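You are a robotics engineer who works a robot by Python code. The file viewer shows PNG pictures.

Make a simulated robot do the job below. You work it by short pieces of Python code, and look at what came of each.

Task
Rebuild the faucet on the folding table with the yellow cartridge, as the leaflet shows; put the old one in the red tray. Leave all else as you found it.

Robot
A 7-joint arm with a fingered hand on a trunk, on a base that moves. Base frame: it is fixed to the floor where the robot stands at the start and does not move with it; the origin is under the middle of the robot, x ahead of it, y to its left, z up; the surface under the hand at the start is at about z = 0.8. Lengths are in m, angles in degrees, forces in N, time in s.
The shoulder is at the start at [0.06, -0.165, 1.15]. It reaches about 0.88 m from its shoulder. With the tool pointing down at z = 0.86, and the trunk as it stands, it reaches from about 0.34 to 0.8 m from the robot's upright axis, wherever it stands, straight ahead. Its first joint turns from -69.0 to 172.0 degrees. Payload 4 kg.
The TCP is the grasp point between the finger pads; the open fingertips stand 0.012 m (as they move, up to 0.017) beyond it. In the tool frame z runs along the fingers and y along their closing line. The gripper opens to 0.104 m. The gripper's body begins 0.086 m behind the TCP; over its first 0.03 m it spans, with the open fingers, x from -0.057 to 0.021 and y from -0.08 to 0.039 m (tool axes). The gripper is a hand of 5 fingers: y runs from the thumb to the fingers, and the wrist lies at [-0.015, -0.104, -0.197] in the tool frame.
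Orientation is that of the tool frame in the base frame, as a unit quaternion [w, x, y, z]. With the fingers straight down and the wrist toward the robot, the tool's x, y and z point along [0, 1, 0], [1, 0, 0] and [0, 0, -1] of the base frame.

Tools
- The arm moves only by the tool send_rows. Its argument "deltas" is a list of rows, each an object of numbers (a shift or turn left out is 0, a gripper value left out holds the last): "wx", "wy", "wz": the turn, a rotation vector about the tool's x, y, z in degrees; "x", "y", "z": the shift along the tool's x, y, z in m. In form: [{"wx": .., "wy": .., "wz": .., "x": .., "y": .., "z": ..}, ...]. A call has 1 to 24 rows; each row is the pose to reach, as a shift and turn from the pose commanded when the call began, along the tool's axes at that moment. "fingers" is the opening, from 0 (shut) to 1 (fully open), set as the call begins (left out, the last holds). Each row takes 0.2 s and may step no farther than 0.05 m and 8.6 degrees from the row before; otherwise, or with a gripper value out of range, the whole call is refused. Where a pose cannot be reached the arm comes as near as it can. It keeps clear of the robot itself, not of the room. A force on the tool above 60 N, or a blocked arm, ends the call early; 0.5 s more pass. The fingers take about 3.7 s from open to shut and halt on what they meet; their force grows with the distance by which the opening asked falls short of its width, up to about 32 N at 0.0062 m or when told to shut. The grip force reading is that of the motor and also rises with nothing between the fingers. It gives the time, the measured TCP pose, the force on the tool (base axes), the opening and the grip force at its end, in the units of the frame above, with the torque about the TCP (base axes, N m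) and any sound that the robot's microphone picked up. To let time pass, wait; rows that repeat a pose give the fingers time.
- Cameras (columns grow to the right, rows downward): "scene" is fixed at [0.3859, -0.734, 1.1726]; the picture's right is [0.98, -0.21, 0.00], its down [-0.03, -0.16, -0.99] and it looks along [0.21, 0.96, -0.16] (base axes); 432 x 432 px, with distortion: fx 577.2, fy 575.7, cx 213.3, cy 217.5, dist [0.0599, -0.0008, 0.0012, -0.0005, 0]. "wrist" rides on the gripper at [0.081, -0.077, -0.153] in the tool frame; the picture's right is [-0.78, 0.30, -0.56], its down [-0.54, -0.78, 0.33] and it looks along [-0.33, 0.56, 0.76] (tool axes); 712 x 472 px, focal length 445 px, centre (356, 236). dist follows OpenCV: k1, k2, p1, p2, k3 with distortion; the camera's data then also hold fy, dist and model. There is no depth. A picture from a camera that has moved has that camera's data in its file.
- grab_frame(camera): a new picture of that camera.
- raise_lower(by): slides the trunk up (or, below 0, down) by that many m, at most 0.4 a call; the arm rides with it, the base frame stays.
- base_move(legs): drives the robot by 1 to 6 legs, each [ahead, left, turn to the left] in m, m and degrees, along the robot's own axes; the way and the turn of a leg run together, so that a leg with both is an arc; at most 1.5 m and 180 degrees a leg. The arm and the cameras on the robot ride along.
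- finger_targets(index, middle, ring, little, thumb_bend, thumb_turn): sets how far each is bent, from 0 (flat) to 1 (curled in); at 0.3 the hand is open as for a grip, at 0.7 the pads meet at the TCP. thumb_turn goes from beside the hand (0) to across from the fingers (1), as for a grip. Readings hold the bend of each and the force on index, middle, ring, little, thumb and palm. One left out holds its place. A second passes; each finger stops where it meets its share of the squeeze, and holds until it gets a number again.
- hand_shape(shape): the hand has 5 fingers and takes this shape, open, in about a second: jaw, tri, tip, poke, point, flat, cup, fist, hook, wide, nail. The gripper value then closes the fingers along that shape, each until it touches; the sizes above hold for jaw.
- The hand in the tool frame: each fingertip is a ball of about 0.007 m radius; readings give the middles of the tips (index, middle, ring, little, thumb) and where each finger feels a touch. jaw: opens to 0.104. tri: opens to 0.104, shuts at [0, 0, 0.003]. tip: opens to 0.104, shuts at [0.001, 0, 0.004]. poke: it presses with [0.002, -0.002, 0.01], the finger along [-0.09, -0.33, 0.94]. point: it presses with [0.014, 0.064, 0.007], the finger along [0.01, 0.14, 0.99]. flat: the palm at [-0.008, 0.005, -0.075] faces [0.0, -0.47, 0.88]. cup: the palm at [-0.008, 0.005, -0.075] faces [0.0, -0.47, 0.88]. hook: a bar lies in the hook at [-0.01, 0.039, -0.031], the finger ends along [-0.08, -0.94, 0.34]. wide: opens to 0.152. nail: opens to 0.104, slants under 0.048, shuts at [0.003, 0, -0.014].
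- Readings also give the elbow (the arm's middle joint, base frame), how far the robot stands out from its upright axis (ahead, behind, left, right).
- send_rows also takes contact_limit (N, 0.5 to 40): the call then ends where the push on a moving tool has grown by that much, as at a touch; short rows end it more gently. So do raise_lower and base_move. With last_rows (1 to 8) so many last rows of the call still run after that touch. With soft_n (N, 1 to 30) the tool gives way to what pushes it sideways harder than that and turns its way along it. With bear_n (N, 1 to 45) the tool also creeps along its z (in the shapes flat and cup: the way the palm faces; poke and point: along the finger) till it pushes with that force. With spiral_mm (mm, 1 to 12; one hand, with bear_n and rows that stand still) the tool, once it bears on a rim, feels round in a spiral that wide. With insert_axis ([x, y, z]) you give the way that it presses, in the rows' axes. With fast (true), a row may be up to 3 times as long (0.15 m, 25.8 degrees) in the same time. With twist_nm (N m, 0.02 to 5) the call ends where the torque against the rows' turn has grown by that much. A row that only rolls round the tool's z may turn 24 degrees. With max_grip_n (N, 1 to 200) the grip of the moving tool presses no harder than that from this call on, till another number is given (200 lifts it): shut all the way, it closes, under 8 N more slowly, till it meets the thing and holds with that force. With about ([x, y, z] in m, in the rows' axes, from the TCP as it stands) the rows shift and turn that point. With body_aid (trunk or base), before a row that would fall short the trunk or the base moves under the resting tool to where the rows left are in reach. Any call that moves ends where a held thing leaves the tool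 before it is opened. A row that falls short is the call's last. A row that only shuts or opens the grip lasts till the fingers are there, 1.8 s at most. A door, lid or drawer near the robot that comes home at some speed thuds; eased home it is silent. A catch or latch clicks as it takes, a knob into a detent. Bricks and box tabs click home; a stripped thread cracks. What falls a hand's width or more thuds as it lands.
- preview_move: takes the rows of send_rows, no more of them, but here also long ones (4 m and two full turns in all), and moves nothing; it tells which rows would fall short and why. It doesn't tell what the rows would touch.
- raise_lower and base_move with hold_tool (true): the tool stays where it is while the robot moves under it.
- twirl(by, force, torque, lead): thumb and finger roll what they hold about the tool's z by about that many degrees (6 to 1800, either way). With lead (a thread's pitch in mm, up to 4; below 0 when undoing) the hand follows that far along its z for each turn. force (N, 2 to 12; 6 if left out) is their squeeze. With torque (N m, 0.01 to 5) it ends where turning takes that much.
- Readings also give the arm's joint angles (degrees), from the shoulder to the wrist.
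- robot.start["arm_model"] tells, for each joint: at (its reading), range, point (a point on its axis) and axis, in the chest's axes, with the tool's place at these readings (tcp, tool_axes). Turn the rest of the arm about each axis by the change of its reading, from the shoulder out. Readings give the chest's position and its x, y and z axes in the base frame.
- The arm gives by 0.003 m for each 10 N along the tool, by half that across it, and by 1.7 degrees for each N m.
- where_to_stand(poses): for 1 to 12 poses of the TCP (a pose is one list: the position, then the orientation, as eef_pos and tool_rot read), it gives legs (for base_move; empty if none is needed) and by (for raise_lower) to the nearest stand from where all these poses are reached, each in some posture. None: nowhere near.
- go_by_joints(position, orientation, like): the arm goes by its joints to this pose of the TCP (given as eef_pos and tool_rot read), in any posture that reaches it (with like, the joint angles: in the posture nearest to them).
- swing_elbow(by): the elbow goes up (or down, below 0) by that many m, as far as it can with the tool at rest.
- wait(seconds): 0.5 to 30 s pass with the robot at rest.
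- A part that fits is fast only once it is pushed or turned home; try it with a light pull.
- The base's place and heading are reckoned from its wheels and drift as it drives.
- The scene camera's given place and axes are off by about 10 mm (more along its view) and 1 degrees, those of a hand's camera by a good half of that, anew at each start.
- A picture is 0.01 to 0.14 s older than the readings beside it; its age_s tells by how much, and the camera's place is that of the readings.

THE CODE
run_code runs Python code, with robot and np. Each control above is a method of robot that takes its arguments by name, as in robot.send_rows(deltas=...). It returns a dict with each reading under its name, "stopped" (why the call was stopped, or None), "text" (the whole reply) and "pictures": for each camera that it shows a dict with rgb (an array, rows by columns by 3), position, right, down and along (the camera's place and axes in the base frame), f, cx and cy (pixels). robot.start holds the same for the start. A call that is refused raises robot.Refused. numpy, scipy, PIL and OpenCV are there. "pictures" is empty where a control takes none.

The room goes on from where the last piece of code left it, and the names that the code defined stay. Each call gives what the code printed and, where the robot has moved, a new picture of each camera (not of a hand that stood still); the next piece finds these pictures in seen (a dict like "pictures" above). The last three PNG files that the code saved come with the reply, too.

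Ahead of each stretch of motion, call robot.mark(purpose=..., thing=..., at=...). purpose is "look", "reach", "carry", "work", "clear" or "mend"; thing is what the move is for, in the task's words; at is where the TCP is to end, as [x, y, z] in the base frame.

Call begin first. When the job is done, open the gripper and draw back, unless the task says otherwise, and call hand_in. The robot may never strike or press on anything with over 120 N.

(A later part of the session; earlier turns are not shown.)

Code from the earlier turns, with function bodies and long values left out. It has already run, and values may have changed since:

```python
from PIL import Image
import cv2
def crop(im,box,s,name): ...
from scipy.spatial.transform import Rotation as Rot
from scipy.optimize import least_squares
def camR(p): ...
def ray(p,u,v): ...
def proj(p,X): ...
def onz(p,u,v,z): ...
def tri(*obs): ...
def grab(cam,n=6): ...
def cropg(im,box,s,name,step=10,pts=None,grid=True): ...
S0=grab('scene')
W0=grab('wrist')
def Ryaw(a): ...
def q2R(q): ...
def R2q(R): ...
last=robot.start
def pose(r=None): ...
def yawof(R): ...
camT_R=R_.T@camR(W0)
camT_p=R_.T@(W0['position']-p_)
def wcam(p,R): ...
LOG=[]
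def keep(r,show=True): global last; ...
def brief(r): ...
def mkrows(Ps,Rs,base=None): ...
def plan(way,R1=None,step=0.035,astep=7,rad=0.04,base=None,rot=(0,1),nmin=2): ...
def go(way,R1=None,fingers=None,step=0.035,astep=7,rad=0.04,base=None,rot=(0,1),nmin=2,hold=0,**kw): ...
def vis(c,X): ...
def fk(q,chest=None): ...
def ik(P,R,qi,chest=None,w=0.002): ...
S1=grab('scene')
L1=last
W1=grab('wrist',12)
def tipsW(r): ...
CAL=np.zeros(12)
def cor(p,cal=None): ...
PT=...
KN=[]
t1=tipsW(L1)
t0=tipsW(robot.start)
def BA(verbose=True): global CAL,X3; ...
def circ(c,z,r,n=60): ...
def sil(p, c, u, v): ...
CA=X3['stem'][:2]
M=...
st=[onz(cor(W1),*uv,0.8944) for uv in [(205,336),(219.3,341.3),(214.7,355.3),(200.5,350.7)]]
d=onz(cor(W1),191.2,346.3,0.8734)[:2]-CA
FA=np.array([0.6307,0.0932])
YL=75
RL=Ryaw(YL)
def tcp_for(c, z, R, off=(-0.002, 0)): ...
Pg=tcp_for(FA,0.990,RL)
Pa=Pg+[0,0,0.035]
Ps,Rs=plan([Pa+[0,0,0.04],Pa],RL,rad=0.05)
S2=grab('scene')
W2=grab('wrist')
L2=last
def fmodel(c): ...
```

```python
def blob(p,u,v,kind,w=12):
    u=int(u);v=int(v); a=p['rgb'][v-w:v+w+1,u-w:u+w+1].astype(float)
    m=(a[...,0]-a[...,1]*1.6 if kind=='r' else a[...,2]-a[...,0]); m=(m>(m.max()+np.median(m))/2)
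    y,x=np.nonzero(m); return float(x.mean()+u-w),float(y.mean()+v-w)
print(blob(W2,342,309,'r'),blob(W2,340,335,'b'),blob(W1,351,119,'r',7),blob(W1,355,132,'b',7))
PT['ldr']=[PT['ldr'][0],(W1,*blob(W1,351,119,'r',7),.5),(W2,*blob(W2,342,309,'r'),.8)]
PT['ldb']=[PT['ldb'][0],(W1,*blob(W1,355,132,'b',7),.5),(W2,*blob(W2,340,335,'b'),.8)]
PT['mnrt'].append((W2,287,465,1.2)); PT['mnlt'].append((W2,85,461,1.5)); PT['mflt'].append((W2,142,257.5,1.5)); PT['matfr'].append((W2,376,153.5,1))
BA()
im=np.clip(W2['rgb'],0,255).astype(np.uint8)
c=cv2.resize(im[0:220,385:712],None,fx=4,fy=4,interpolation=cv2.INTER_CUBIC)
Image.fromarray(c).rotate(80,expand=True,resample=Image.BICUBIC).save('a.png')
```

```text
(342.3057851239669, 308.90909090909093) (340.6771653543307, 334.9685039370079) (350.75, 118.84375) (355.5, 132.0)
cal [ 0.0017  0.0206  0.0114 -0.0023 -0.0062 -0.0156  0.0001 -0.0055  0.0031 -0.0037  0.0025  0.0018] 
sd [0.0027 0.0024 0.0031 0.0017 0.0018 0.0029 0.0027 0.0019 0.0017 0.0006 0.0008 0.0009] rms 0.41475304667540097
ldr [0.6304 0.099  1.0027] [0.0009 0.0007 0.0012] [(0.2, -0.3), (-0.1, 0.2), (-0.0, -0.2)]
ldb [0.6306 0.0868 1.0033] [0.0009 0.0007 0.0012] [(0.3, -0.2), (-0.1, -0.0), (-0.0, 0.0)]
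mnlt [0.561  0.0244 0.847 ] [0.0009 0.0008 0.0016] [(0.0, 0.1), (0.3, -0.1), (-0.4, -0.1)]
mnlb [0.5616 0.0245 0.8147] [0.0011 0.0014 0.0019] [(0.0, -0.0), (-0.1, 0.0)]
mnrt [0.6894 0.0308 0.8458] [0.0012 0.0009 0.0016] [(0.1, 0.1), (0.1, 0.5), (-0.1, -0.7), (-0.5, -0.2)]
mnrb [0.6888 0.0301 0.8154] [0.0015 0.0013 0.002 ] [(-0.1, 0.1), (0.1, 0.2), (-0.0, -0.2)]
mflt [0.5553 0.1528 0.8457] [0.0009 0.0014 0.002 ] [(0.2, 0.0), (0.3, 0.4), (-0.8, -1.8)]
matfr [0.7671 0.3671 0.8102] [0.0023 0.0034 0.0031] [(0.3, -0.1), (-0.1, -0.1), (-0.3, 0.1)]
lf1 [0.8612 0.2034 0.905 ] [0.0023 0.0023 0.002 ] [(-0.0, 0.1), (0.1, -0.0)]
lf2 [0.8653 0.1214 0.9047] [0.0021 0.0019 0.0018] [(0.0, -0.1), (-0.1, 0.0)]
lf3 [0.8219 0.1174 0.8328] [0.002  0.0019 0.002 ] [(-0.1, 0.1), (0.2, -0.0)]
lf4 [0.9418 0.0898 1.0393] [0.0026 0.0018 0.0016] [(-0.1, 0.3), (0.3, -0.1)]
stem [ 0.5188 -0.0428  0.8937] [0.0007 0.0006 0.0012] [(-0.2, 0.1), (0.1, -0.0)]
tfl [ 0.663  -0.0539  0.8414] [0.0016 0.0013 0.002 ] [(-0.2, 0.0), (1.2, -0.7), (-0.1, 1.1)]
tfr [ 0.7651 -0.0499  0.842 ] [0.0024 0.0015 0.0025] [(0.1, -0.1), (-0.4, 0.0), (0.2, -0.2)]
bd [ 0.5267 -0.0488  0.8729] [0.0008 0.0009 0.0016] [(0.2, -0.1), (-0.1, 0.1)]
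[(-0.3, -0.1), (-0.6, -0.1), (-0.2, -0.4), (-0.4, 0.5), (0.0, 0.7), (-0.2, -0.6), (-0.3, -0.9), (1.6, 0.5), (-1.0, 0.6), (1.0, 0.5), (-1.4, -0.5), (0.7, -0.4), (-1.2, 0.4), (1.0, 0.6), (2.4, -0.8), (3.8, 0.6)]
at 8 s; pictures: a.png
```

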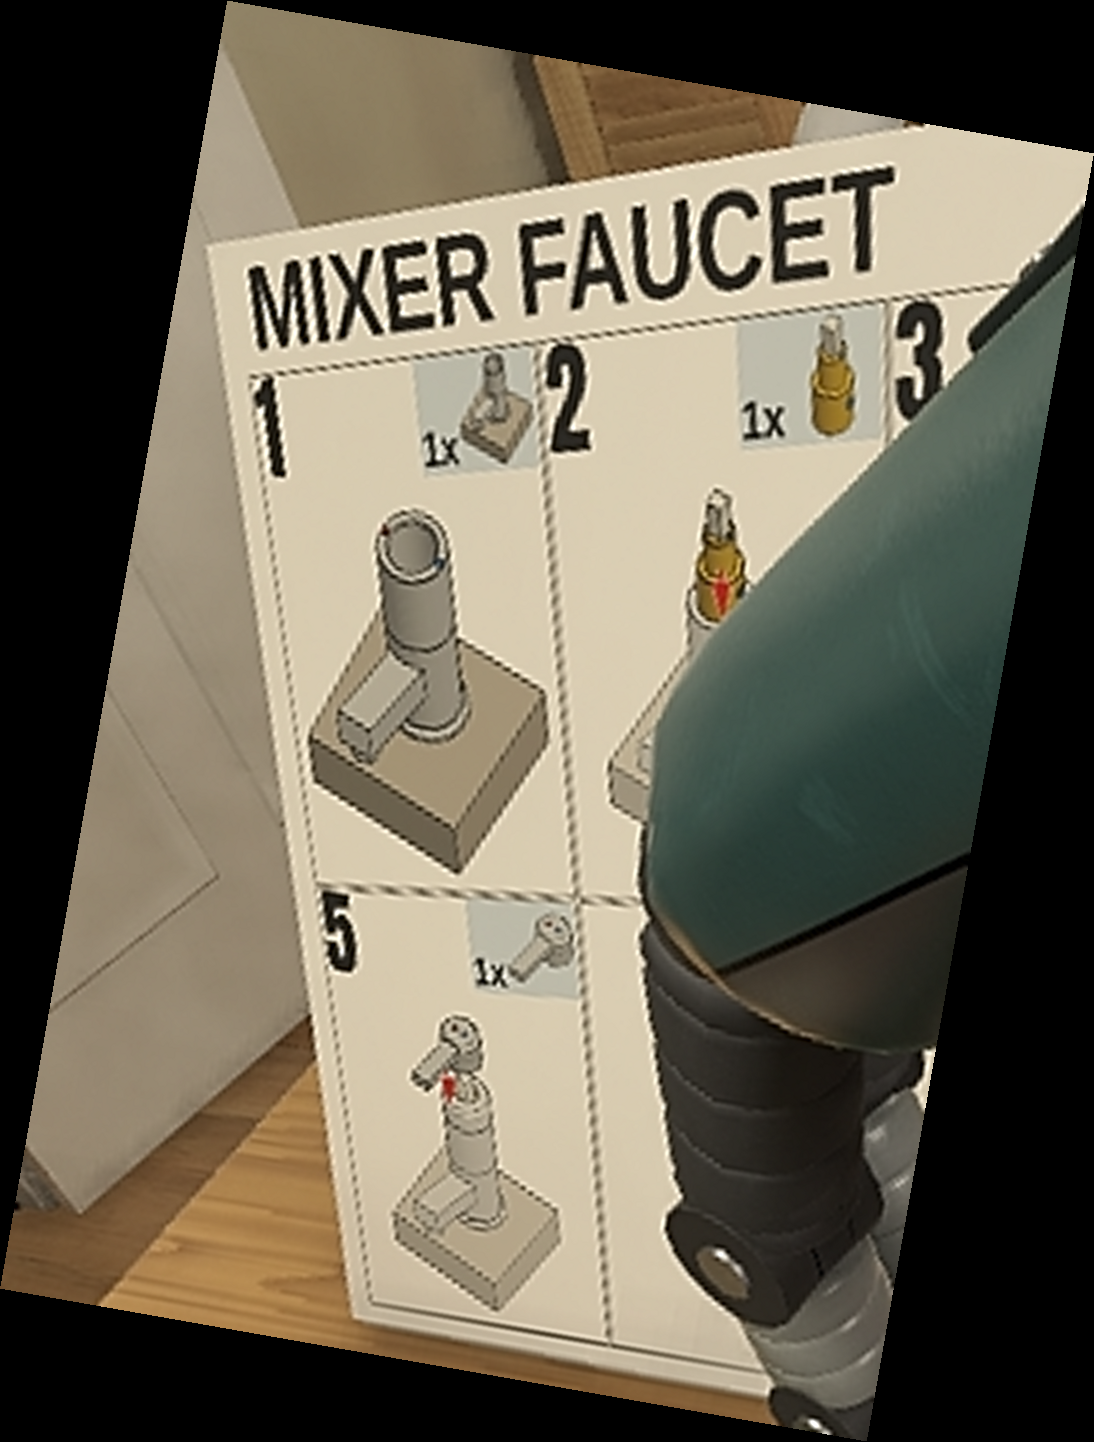

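```python
FA=np.array([0.6306,0.0929])
Pg=tcp_for(FA,0.990,RL,(0,0.0007))
robot.mark(purpose='reach',thing='faucet lever',at=Pg.tolist())
go([Pg],RL,step=0.015)
Z=dict(x=0,y=0,z=0)
keep(robot.send_rows(deltas=[Z],fingers=0,max_grip_n=22))
print(last['text'])
for r in LOG:
    if 'wrist' in r['pictures']:
        p_,R_=pose(r); w=r['pictures']['wrist']; print(R_.T@(w['position']-p_), Rot.from_matrix(camT_R.T@R_.T@camR(w)).as_rotvec(degrees=True))
```

```text
t 9.0 pos [0.6323 0.0923 0.9922] yaw 74.9 tilt 0.1 F [-0.8, -0.7, -0.1] M [-0.02, -0.03, 0.01] gap 0.0619 grip 0.1 ff [0.0, 0.0, 0.0, 0.0, 0.0, 0.0] stop: None
    joints allow a turn about the tool's z of : [160.0, -40.0]
t 11.1 pos [0.6324 0.0928 0.9922] yaw 74.9 tilt 0.1 F [1.7, 2.1, 0.3] M [0.02, -0.02, 0.03] gap 0.0308 grip 22.3 ff [10.5, 10.7, 0.1, 0.0, 20.1, 0.1] stop: None
    mean force : [0.3, 0.69, 0.09]
    touch : [[0.0086, 0.0213, 0.0034], [-0.0066, 0.0202, 0.0039], None, None, [-0.0003, -0.0186, 0.0033]]
    joints allow a turn about the tool's z of : [160.0, -40.0]
clock: 11.1
eef_pos: [0.6324, 0.0928, 0.9922]
tool_rot: [0.0, 0.131, 0.991, -0.001]
force: [1.7, 2.1, 0.3]
mean force: [0.3, 0.69, 0.09]
moment: [0.02, -0.02, 0.03]
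finger_gap: 0.0308
grasp_force: 22.3
shape: tri
bend: [0.56, 0.58, 0.99, 0.99, 0.58, 1.0]
finger forces: [10.5, 10.7, 0.1, 0.0, 20.1, 0.1]
fingertips: [[0.0088, 0.025, 0.0044], [-0.0094, 0.023, 0.004], [-0.0255, -0.0062, -0.0616], [-0.0355, -0.0079, -0.0662], [0.0006, -0.024, 0.0026]]
touch: [[0.0086, 0.0213, 0.0034], [-0.0066, 0.0202, 0.0039], -, -, [-0.0003, -0.0186, 0.0033]]
joint angles: [85.0, 15.1, -74.2, 65.7, 95.8, -67.9, -27.9]
elbow: [0.3916, -0.2338, 1.125]
joints allow a turn about the tool's z of: [160.0, -40.0]
trunk travel left (down, up): [-0.645, 0.265]
robot x, y, heading: [0.0039, -0.0041, 0.0]
stands out: [0.698, 0.24, 0.24, 0.313]
chest position: [0.005, -0.0011, 1.1556]
chest axes: [[1.0, 0.0, -0.0037], [0.0, 1.0, 0.001], [0.0037, -0.001, 1.0]]
at 11 s; pictures: scene, wrist
```

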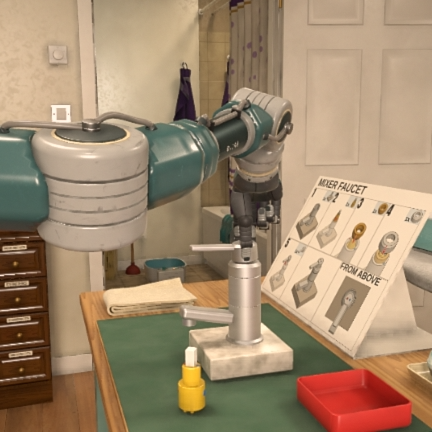

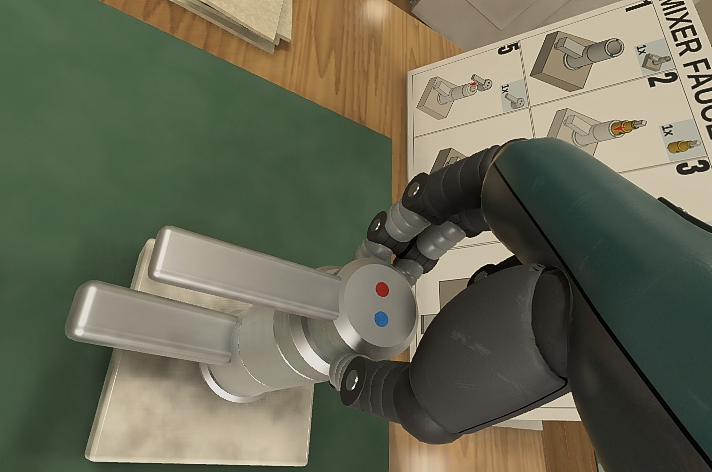

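```python
W3=grab('wrist');S3=grab('scene');L3=last
def camTCP(w):
    R=camR(w)@camT_R.T; return w['position']-R@camT_p,R
for w,r in ((W0,robot.start),(W1,L1),(W2,L2),(W3,L3)):
    p_,R_=pose(r); print(R_.T@(w['position']-p_), Rot.from_matrix(camT_R.T@R_.T@camR(w)).as_rotvec(degrees=True))
dr3,db3=blob(W3,382,289,'r'),blob(W3,381,319,'b'); print(dr3,db3,proj(cor(W3),[X3['ldr'],X3['ldb']]))
p,R=pose()
robot.mark(purpose='work',thing='faucet lever',at=(p+[0,0,0.03]).tolist())
go([p+[0,0,0.03]],step=0.005,contact_limit=18)
print(last['fingertips'])
```

```text
[ 0.0818 -0.0763 -0.1518] [-0.  0. -0.]
[ 0.0819 -0.0766 -0.1529] [-0.0463  0.1122  0.1316]
[ 0.0792 -0.0771 -0.1518] [-0.072   0.1547 -0.1367]
[ 0.0803 -0.0772 -0.1519] [-0.0062  0.091  -0.1558]
(381.8421052631579, 289.0855263157895) (381.04430379746833, 318.746835443038) [[380.9449 290.185 ]
 [380.3621 319.7069]]
t 13.2 pos [0.6309 0.0921 1.0196] yaw 74.9 tilt 0.2 F [0.4, -0.7, -0.9] M [-0.03, -0.05, -0.02] gap 0.0304 grip 22.2 ff [10.2, 10.5, 0.0, 0.0, 20.8, 0.0] stop: None
    touch : [[0.0081, 0.0214, 0.0038], [-0.0068, 0.0191, 0.0043], None, None, [0.0014, -0.0188, 0.0022]]
    joints allow a turn about the tool's z of : [160.0, -40.0]
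[[0.0088, 0.025, 0.0044], [-0.0094, 0.023, 0.004], [-0.0249, -0.0047, -0.0651], [-0.0369, -0.006, -0.0696], [0.0006, -0.024, 0.0026]]
at 13 s; pictures: scene, wrist
```

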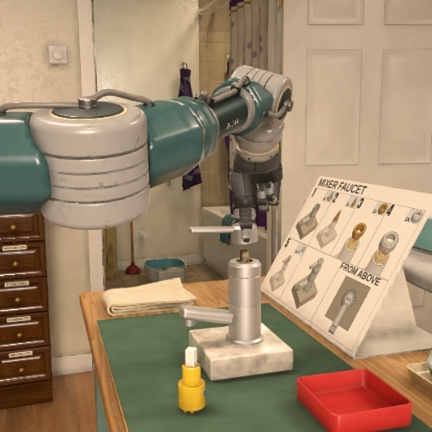

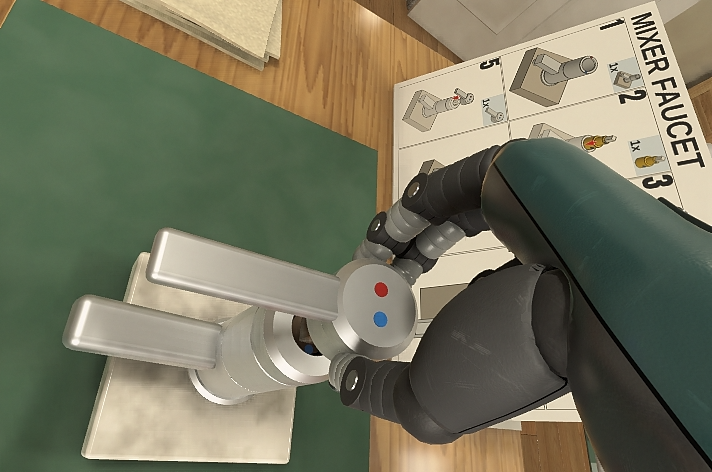

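```python
W4=grab('wrist');S4=grab('scene');L4=last
print(W4['position']-W3['position'],W3['position']-W2['position'],Pg-pose(L2)[0])
print(blob(W4,382,289,'r'),blob(W4,381,319,'b'))
LV=np.array([0.545,0.262])
p,R=pose()
way=[p+[-0.005,0.01,0.015],[LV[0],LV[1],1.02],[LV[0],LV[1],0.842]]
Ps,Rs=plan(way,RL,rad=[0.015,0.09]); pv=robot.preview_move(deltas=mkrows(Ps,Rs))['text']; print(pv)
assert pv.startswith('every')
robot.mark(purpose='carry',thing='faucet lever',at=[LV[0],LV[1],0.83])
go(way,RL,rad=[0.015,0.09])
p,R=pose()
go([p+[0,0,-0.02]],step=0.003,contact_limit=3)
```

```text
[-0.0008  0.0007  0.028 ] [ 0.0021 -0.0005 -0.032 ] [ 0.0012 -0.0013 -0.0343]
(380.8344370860927, 289.1655629139073) (380.0440251572327, 318.9308176100629)
every row is in reach
fingertips at the last pose, as now bent (base frame): [[0.541, 0.29, 0.84], [0.558, 0.283, 0.84], [0.567, 0.252, 0.909], [0.578, 0.248, 0.914], [0.538, 0.24, 0.841]]
t 15.2 pos [0.5517 0.2502 0.9874] yaw 74.9 tilt 0.3 F [0.0, 0.1, -0.5] M [0.03, 0.0, 0.01] gap 0.0027 grip 0.1 ff [0.0, 0.0, 0.0, 0.1, 0.0, 0.0] stop: stopped in row 8: the held thing left the tool; the commanded pose is now the measured one
    joints allow a turn about the tool's z of : [110.0, -50.0]
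    heard : thud, thud
    stopped in row 8 : the held thing left the tool; the commanded pose is now the measured one
t 18.4 pos [0.551  0.2484 0.9665] yaw 75.1 tilt 0.3 F [0.6, 0.6, 0.6] M [0.0, 0.0, -0.02] gap 0.0 grip 3.2 ff [0.1, 0.0, 0.0, 0.0, 0.0, 0.0] stop: None
    joints allow a turn about the tool's z of : [110.0, -50.0]
    heard : thud
at 18 s; pictures: scene, wrist
```

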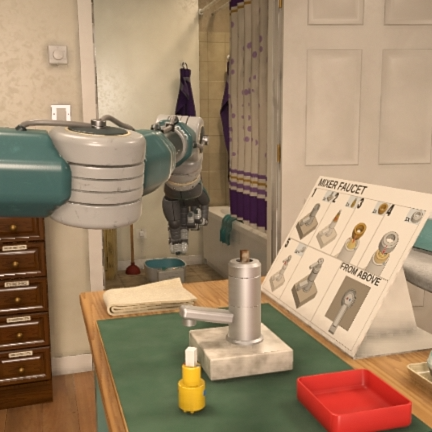

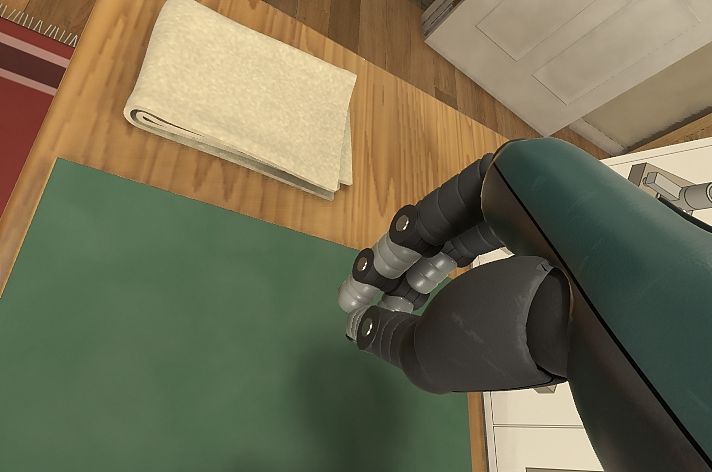

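```python
print(LOG[-2]['text']); print(LOG[-1]['text'])
S5=grab('scene',10); W5=grab('wrist'); L5=last
pp=LOG[-2]['pictures']
a=np.hstack([pp['scene']['rgb'],np.clip(S5['rgb'],0,255).astype(np.uint8)])
crop(a,(0,0,864,432),2,'a.png')
Image.fromarray(pp['wrist']['rgb']).save('b.png')
d=np.abs(S5['rgb']-S1['rgb']).sum(2); d2=np.abs(S5['rgb']-pp['scene']['rgb']).sum(2)
crop(np.dstack([np.hstack([d,d2])*3]*3),(0,0,864,432),2,'c.png')
```

```text
clock: 15.2
eef_pos: [0.5517, 0.2502, 0.9874]
tool_rot: [0.0, 0.131, 0.991, 0.003]
force: [0.0, 0.1, -0.5]
moment: [0.03, 0.0, 0.01]
finger_gap: 0.0027
grasp_force: 0.1
shape: tri
bend: [0.66, 0.69, 0.95, 0.96, 0.69, 1.0]
finger forces: [0.0, 0.0, 0.0, 0.1, 0.0, 0.0]
fingertips: [[0.0084, 0.011, 0.0039], [-0.0088, 0.0076, 0.0039], [-0.0244, -0.0075, -0.0558], [-0.0362, -0.0085, -0.0609], [-0.0001, -0.0105, 0.0034]]
joint angles: [87.8, -0.3, -81.1, 68.5, 89.2, -60.4, -7.7]
elbow: [0.4033, -0.1418, 1.1372]
joints allow a turn about the tool's z of: [110.0, -50.0]
trunk travel left (down, up): [-0.645, 0.265]
robot x, y, heading: [0.0039, -0.0041, 0.0]
stands out: [0.618, 0.24, 0.296, 0.24]
chest position: [0.0036, -0.0004, 1.1549]
chest axes: [[1.0, 0.0, -0.0033], [0.0, 1.0, 0.0005], [0.0033, -0.0005, 1.0]]
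heard: thud, thud
stopped in row 8: the held thing left the tool; the commanded pose is now the measured one
clock: 18.4
eef_pos: [0.551, 0.2484, 0.9665]
tool_rot: [0.0, 0.13, 0.991, 0.003]
force: [0.6, 0.6, 0.6]
moment: [0.0, 0.0, -0.02]
finger_gap: 0.0
grasp_force: 3.2
shape: tri
bend: [0.7, 0.71, 0.99, 1.0, 0.7, 1.0]
finger forces: [0.1, 0.0, 0.0, 0.0, 0.0, 0.0]
fingertips: [[0.0093, 0.0048, 0.004], [-0.0111, 0.004, 0.0039], [-0.0248, -0.0061, -0.0604], [-0.0359, -0.007, -0.0673], [0.0009, -0.0033, 0.0013]]
joint angles: [85.8, 0.1, -81.9, 69.3, 87.7, -59.0, -7.7]
elbow: [0.3982, -0.143, 1.1267]
joints allow a turn about the tool's z of: [110.0, -50.0]
trunk travel left (down, up): [-0.645, 0.265]
robot x, y, heading: [0.0039, -0.0041, 0.0]
stands out: [0.617, 0.24, 0.291, 0.24]
chest position: [0.0035, -0.0003, 1.1548]
chest axes: [[1.0, 0.0, -0.0033], [0.0, 1.0, 0.0005], [0.0033, -0.0005, 1.0]]
heard: thud
Traceback (most recent call last):
  File "code17", line 5, in <module>
    a=np.hstack([pp['scene']['rgb'],np.clip(S5['rgb'],0,255).astype(np.uint8)])
                 ~~^^^^^^^^^
KeyError: 'scene'
at 18 s; pictures: none, as the robot has not moved
```

```python
crop(S5['rgb'],(0,216,432,432),4,'a.png')
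d=np.abs(S5['rgb']-S4['rgb']).sum(2)
crop(np.dstack([d*3]*3),(0,0,432,432),2.5,'b.png')
c=cor(W5)
print([onz(c,u,v,0.814).round(3).tolist() for u,v in [(0,471),(0,300),(57,157),(0,225),(88,0),(470,471)]])
c=cor(W1); print([onz(c,u,v,0.812).round(3).tolist() for u,v in [(0,160),(57,471),(85,471)]])
c=cor(W0); print([onz(c,u,v,0.812).round(3).tolist() for u,v in [(0,358),(290,465),(445,471),(475,250)]])
c=cor(S5); print([onz(c,u,v,0.814).round(3).tolist() for u,v in [(130,431),(431,431),(190,330),(260,322),(229,300),(260,300)]])
```

```text
[[0.444, 0.175, 0.814], [0.414, 0.255, 0.814], [0.409, 0.348, 0.814], [0.399, 0.296, 0.814], [0.384, 0.48, 0.814], [0.769, 0.195, 0.814]]
[[0.403, 0.158, 0.812], [0.416, -0.1, 0.812], [0.433, -0.107, 0.812]]
[[0.416, -0.114, 0.812], [0.429, -0.382, 0.812], [0.49, -0.582, 0.812], [0.818, -0.565, 0.812]]
[[0.435, -0.084, 0.814], [0.786, -0.172, 0.814], [0.573, 0.238, 0.814], [0.709, 0.246, 0.814], [0.689, 0.394, 0.814], [0.752, 0.377, 0.814]]
at 18 s; pictures: a.png, b.png
```

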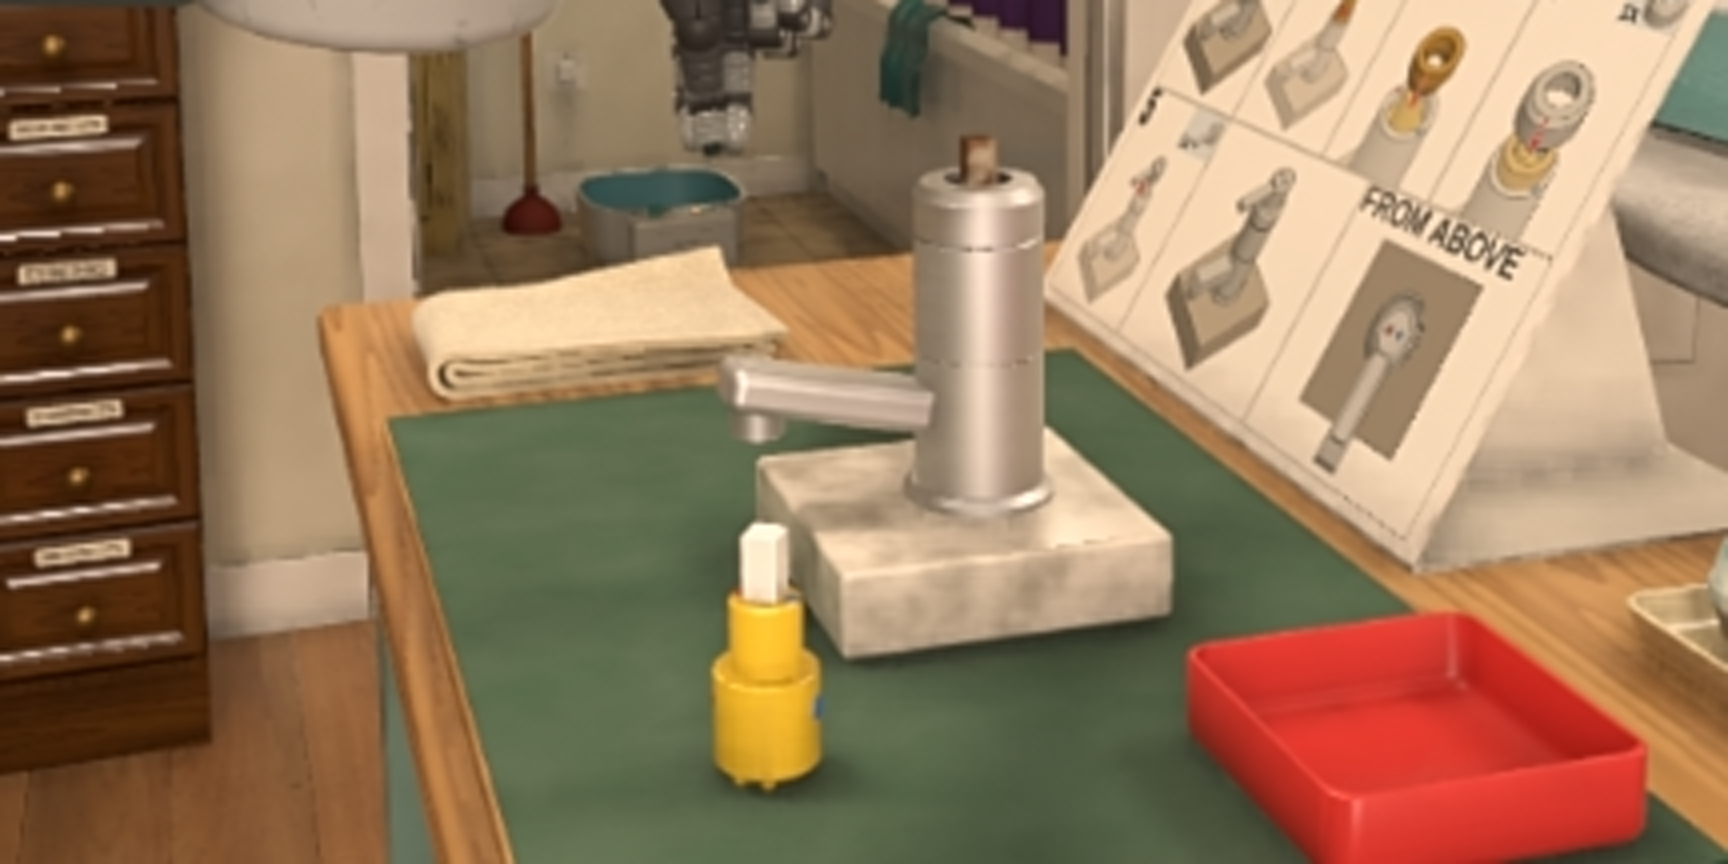

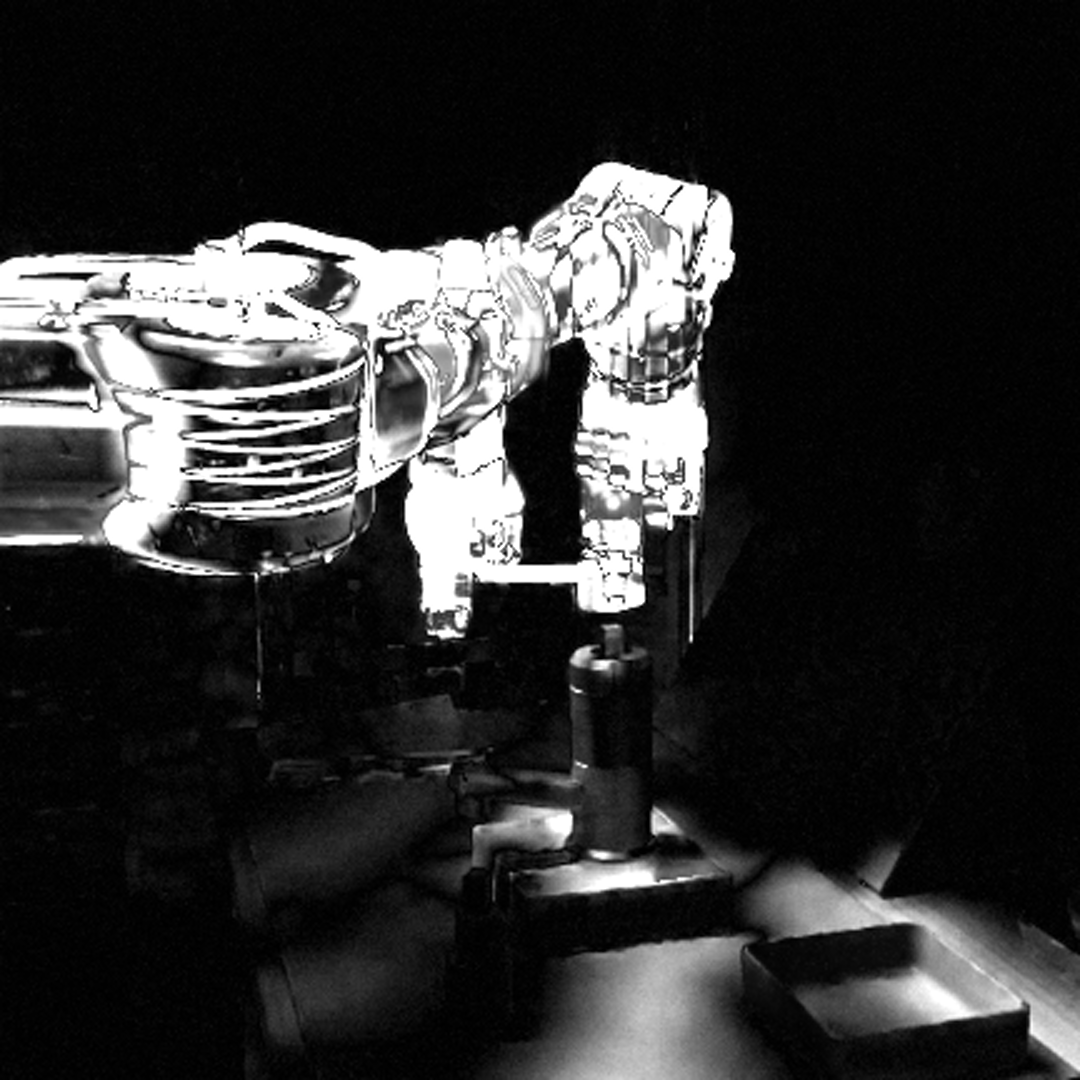

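```python
qn=np.array(last['joint angles'])
for P,y,tl in [([0.36,0.0,1.05],115,0),([0.36,0.0,1.05],115,15),([0.36,-0.05,1.05],115,15),([0.34,-0.05,1.03],120,20)]:
    R=Ryaw(y)@Rot.from_euler('x',tl,degrees=True).as_matrix()
    c=wcam(np.array(P),R); q,e=ik(np.array(P),R,qn)
    print(P,y,tl,q.round(),round(e,4),c['position'],[onz(c,u,v,0)[:2].round(2).tolist() for u,v in [(0,471),(0,0),(350,0),(350,236),(330,471)]])
    Ps,Rs=plan([P],R); print(robot.preview_move(deltas=mkrows(Ps,Rs))['text'].split('\n')[0])
```

```text
[0.36, 0.0, 1.05] 115 0 [ 88.  43. -69. 118. 121. -78. -38.] 0.0 [ 0.3181 -0.1037  1.2018] [[0.35, -0.18], [-0.65, 0.39], [-0.44, 1.71], [0.41, 0.89], [0.89, 0.34]]
every row is in reach
[0.36, 0.0, 1.05] 115 15 [102.  37. -81. 118. 117. -80. -32.] 0.0 [ 0.3004 -0.0658  1.2164] [[0.47, -0.44], [-0.43, 0.1], [-0.14, 1.0], [0.51, 0.54], [1.01, 0.09]]
every row is in reach
[0.36, -0.05, 1.05] 115 15 [102.  46. -81. 121. 120. -82. -37.] 0.0 [ 0.3004 -0.1158  1.2164] [[0.47, -0.49], [-0.43, 0.05], [-0.14, 0.95], [0.51, 0.49], [1.01, 0.04]]
every row is in reach
[0.34, -0.05, 1.03] 120 20 [104.  44. -85. 126. 117. -82. -37.] 0.0 [ 0.279  -0.1081  1.1987] [[0.54, -0.57], [-0.38, -0.1], [-0.15, 0.74], [0.48, 0.4], [1.03, 0.02]]
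every row is in reach
at 18 s; pictures: scene, wrist
```

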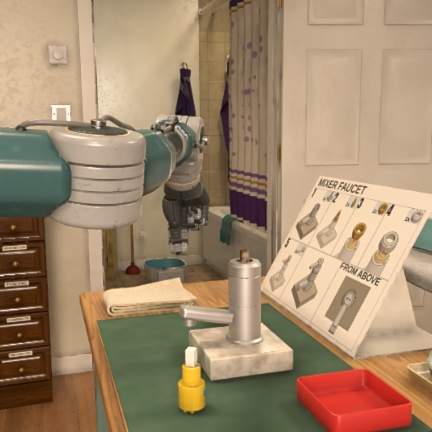

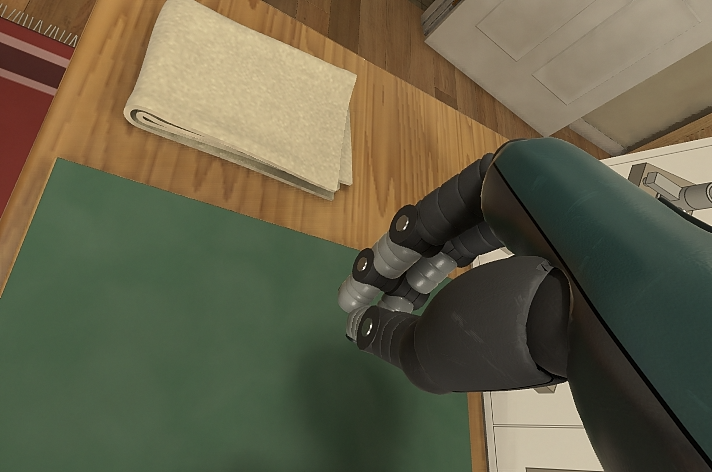

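```python
P=[0.35,0.05,1.03]; R=Ryaw(115)@Rot.from_euler('x',12,degrees=True).as_matrix()
robot.mark(purpose='mend',thing='dropped faucet lever',at=P)
go([P],R,fingers=0.7)
W6=grab('wrist'); L6=last
crop(W6['rgb'],(0,0,712,472),2,'a.png')
```

```text
t 21.1 pos [0.3521 0.05   1.0316] yaw 115.1 tilt 12.2 F [0.3, -0.4, 0.9] M [-0.02, 0.03, 0.01] gap 0.0716 grip 0.0 ff [0.0, 0.1, 0.0, 0.0, 0.1, 0.0] stop: None
    joints allow a turn about the tool's z of : [200.0, -160.0]
at 21 s; pictures: scene, wrist, a.png
```

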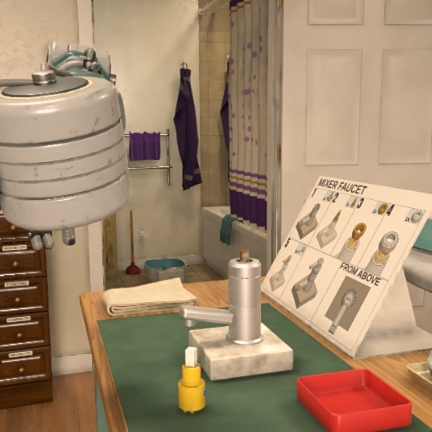

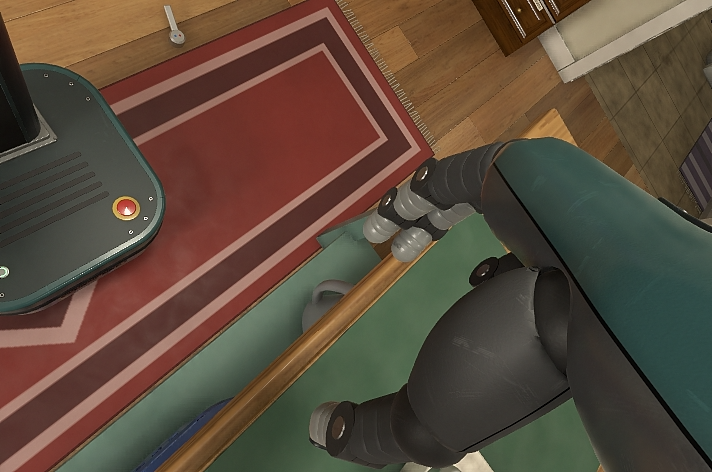

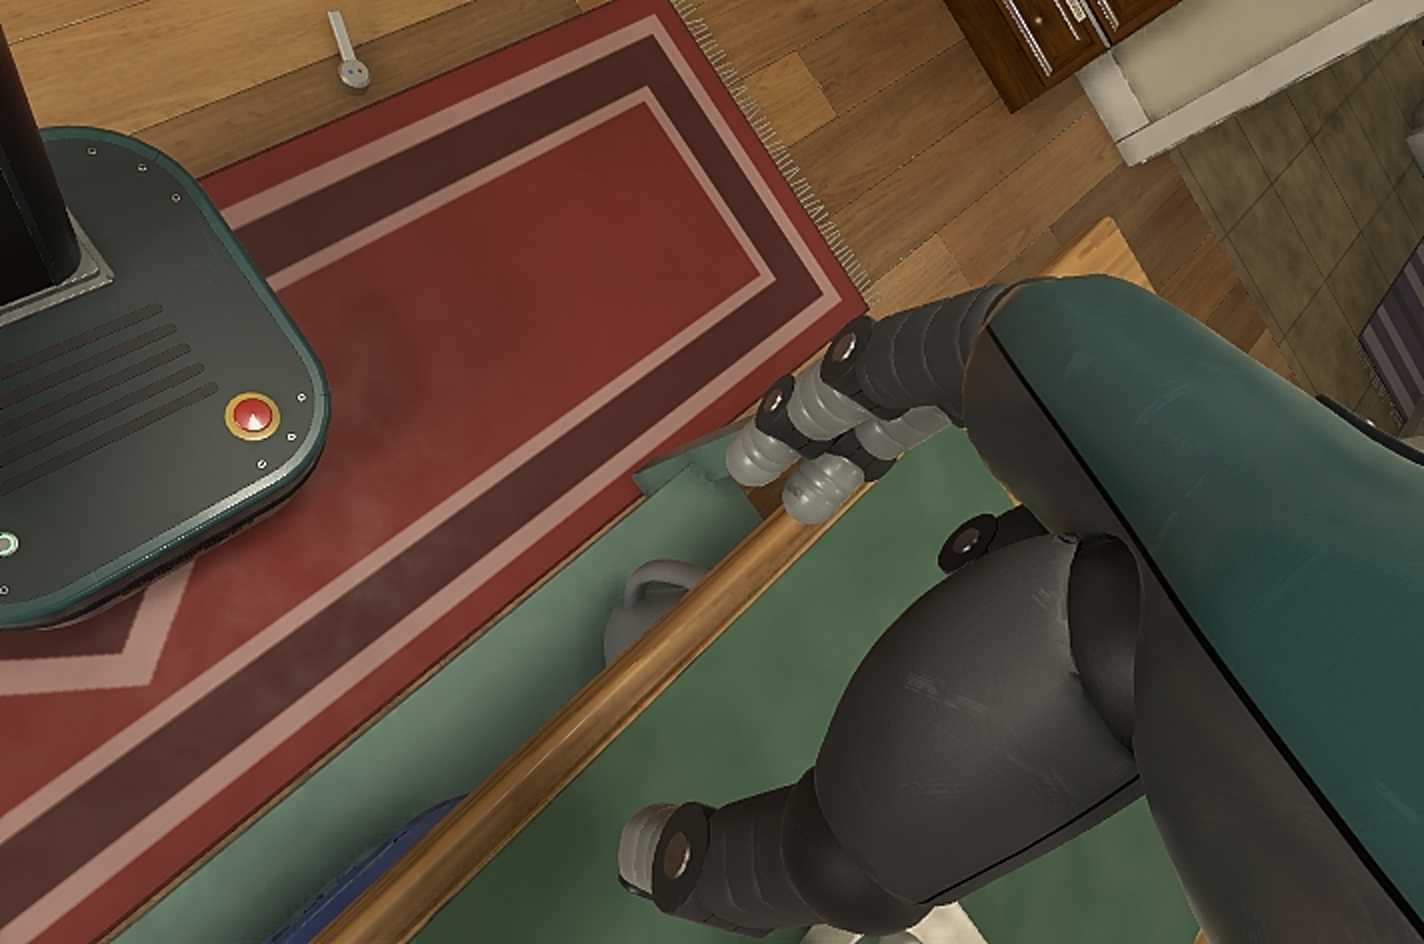

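```python
cropg(W6['rgb'],(140,0,220,60),12,'a.png',10)
c=cor(W6)
h=onz(c,177.3,36.3,0.028); e=onz(c,167,6,0.025); print(h,e,np.linalg.norm(e-h),np.degrees(np.arctan2(*(e-h)[[1,0]])))
print('dresser',onz(c,507,57,0),onz(c,471,0,0),'table leg',onz(c,317,238,0),'rug',onz(c,434,153,0),onz(c,335,0,0),onz(c,100,90,0))
print(last['text'])
for y in (100,120,140):
    print(y,robot.where_to_stand(poses=[[h[0],h[1],0.016]+R2q(Ryaw(y)),[h[0],h[1],0.15]+R2q(Ryaw(y))])['text'])
```

```text
[-0.2382  0.4996  0.028 ] [-0.3219  0.5244  0.025 ] 0.0873805797261972 163.46634934871253
dresser [0.266  1.7373 0.    ] [-0.0084  1.709   0.    ] table leg [ 0.4223  0.5317 -0.    ] rug [0.4184 1.1031 0.    ] [-0.1962  1.0703  0.    ] [-0.1901  0.2579  0.    ]
clock: 21.1
eef_pos: [0.3521, 0.05, 1.0316]
tool_rot: [0.025, -0.216, 0.971, -0.103]
force: [0.3, -0.4, 0.9]
moment: [-0.02, 0.03, 0.01]
finger_gap: 0.0716
grasp_force: 0.0
shape: tri
bend: [0.42, 0.42, 0.95, 0.97, 0.44, 0.99]
finger forces: [0.0, 0.1, 0.0, 0.0, 0.1, 0.0]
fingertips: [[0.0095, 0.0433, 0.0039], [-0.0087, 0.0444, 0.0037], [-0.0257, -0.0067, -0.054], [-0.0373, -0.008, -0.0628], [0.0005, -0.0437, 0.0026]]
joint angles: [90.2, 27.9, -73.9, 117.3, 107.8, -81.5, -24.2]
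elbow: [0.3699, -0.3055, 1.1629]
joints allow a turn about the tool's z of: [200.0, -160.0]
trunk travel left (down, up): [-0.645, 0.265]
robot x, y, heading: [0.0039, -0.0041, 0.0]
stands out: [0.443, 0.24, 0.24, 0.378]
chest position: [0.0033, -0.0019, 1.1588]
chest axes: [[1.0, 0.0, -0.0026], [0.0, 1.0, 0.0016], [0.0026, -0.0016, 1.0]]
100 legs: [[0.075, 0.3, 0.0], [0.0, 0.0, -15.0]]
by: -0.6
120 legs: [[0.15, 0.45, 0.0]]
by: -0.6
140 legs: [[0.15, 0.45, 0.0]]
by: -0.6
at 21 s; pictures: scene, wrist, a.png
```

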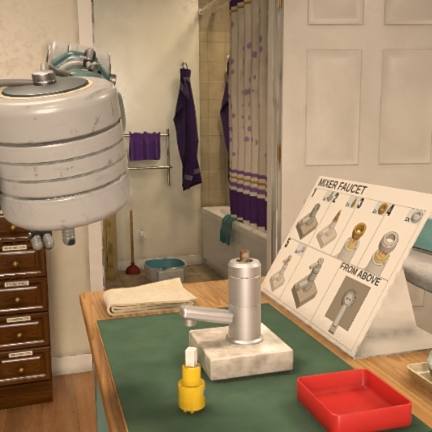

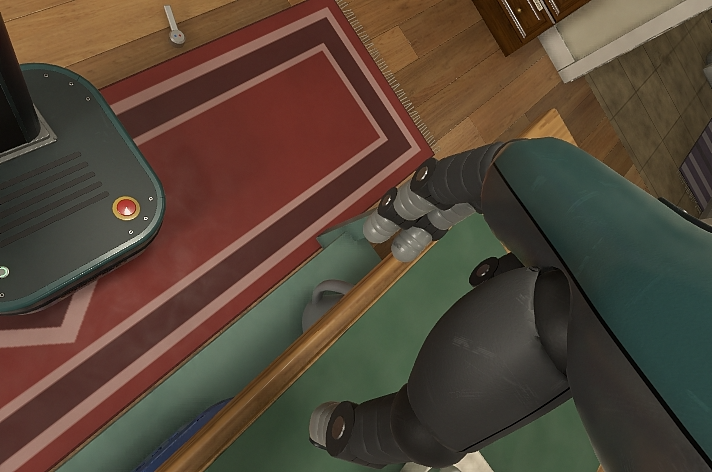

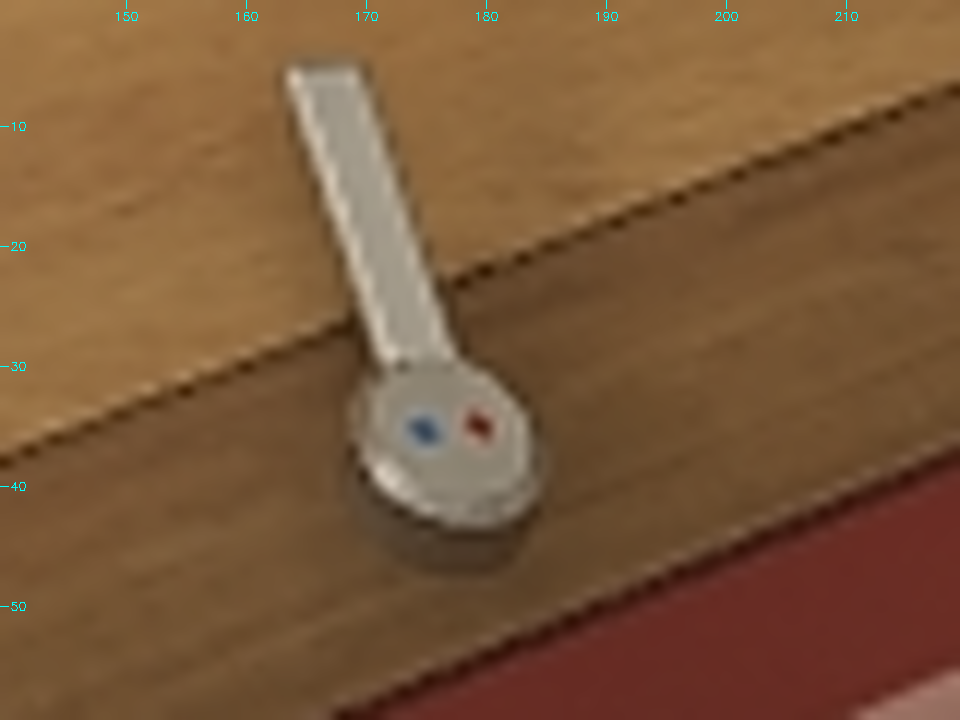

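```python
LEVF=onz(cor(W6),177.0,35.2,0.028)
SAM=[(W0,robot.start),(W1,L1),(W2,L2),(W3,L3),(W4,L4),(W5,L5),(W6,L6)]
def refit():
    global camT_R,camT_p
    camT_R=Rot.from_matrix([pose(r)[1].T@camR(w) for w,r in SAM]).mean().as_matrix()
    d=np.array([(camR(w)@camT_R.T).T@(w['position']-pose(r)[0]) for w,r in SAM]); camT_p=d.mean(0); return camT_p,d.std(0)
print(refit())
def here():
    return camTCP(robot.grab_frame(camera='wrist')['pictures']['wrist'])
def snap(n=6):
    w=grab('wrist',n); s=grab('scene',n); SAM.append((w,last)); return w,s
def ok():
    assert last['stopped'] is None,last['stopped']
RC=Ryaw(50)
Pg=tcp_for(FA,0.9620,RC,(0,0.0007))
robot.mark(purpose='reach',thing='dome cap',at=Pg.tolist())
way=[[Pg[0],Pg[1],1.05],Pg]
b=here()
Ps,Rs=plan(way,RC,rad=0.045,base=b,rot=(0,0.75),step=0.03); pv=robot.preview_move(deltas=mkrows(Ps,Rs,b))['text']; print(len(Ps),pv); assert pv.startswith('every')
go(way,RC,fingers=0.63,rad=0.045,base=b,rot=(0,0.75),step=0.03); ok()
W7,S7=snap(); L7=last
p,R=camTCP(W7); print(p,Pg,'axis in tool',R.T@(np.r_[FA,p[2]]-p))
M=np.vstack([circ(FA,0.966,0.025),circ(FA,0.950,0.025),circ(FA,0.9715,0.0205),circ(FA,0.9715,0.013),tipsW(last)])
cropg(W7['rgb'],(260,190,480,430),5,'a.png',20,pts=proj(cor(W7),M))
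cropg(S7['rgb'],(195,215,295,305),10,'b.png',10,pts=proj(cor(S7),tipsW(last)))
print(last['fingertips'])
```

```text
(array([ 0.0809, -0.0768, -0.1523]), array([0.0012, 0.0005, 0.0007]))
16 every row is in reach
fingertips at the last pose, as now bent (base frame): [[0.651, 0.132, 0.957], [0.665, 0.122, 0.957], [0.645, 0.072, 1.016], [0.653, 0.064, 1.023], [0.602, 0.06, 0.958]]
t 25.5 pos [0.6309 0.094  0.9605] yaw 50.0 tilt 0.4 F [-0.1, 0.5, -0.2] M [0.0, -0.01, 0.01] gap 0.0648 grip 0.1 ff [0.0, 0.0, 0.0, 0.1, 0.1, 0.0] stop: None
    joints allow a turn about the tool's z of : [130.0, -70.0]
[0.6318 0.0943 0.961 ] [0.6302 0.0924 0.962 ] axis in tool [ 0.     -0.0018  0.    ]
[[0.0094, 0.0403, 0.0039], [-0.0087, 0.0401, 0.0041], [-0.0257, -0.0067, -0.054], [-0.0358, -0.0086, -0.0617], [-0.0003, -0.04, 0.0028]]
at 26 s; pictures: scene, wrist, a.png, b.png
```

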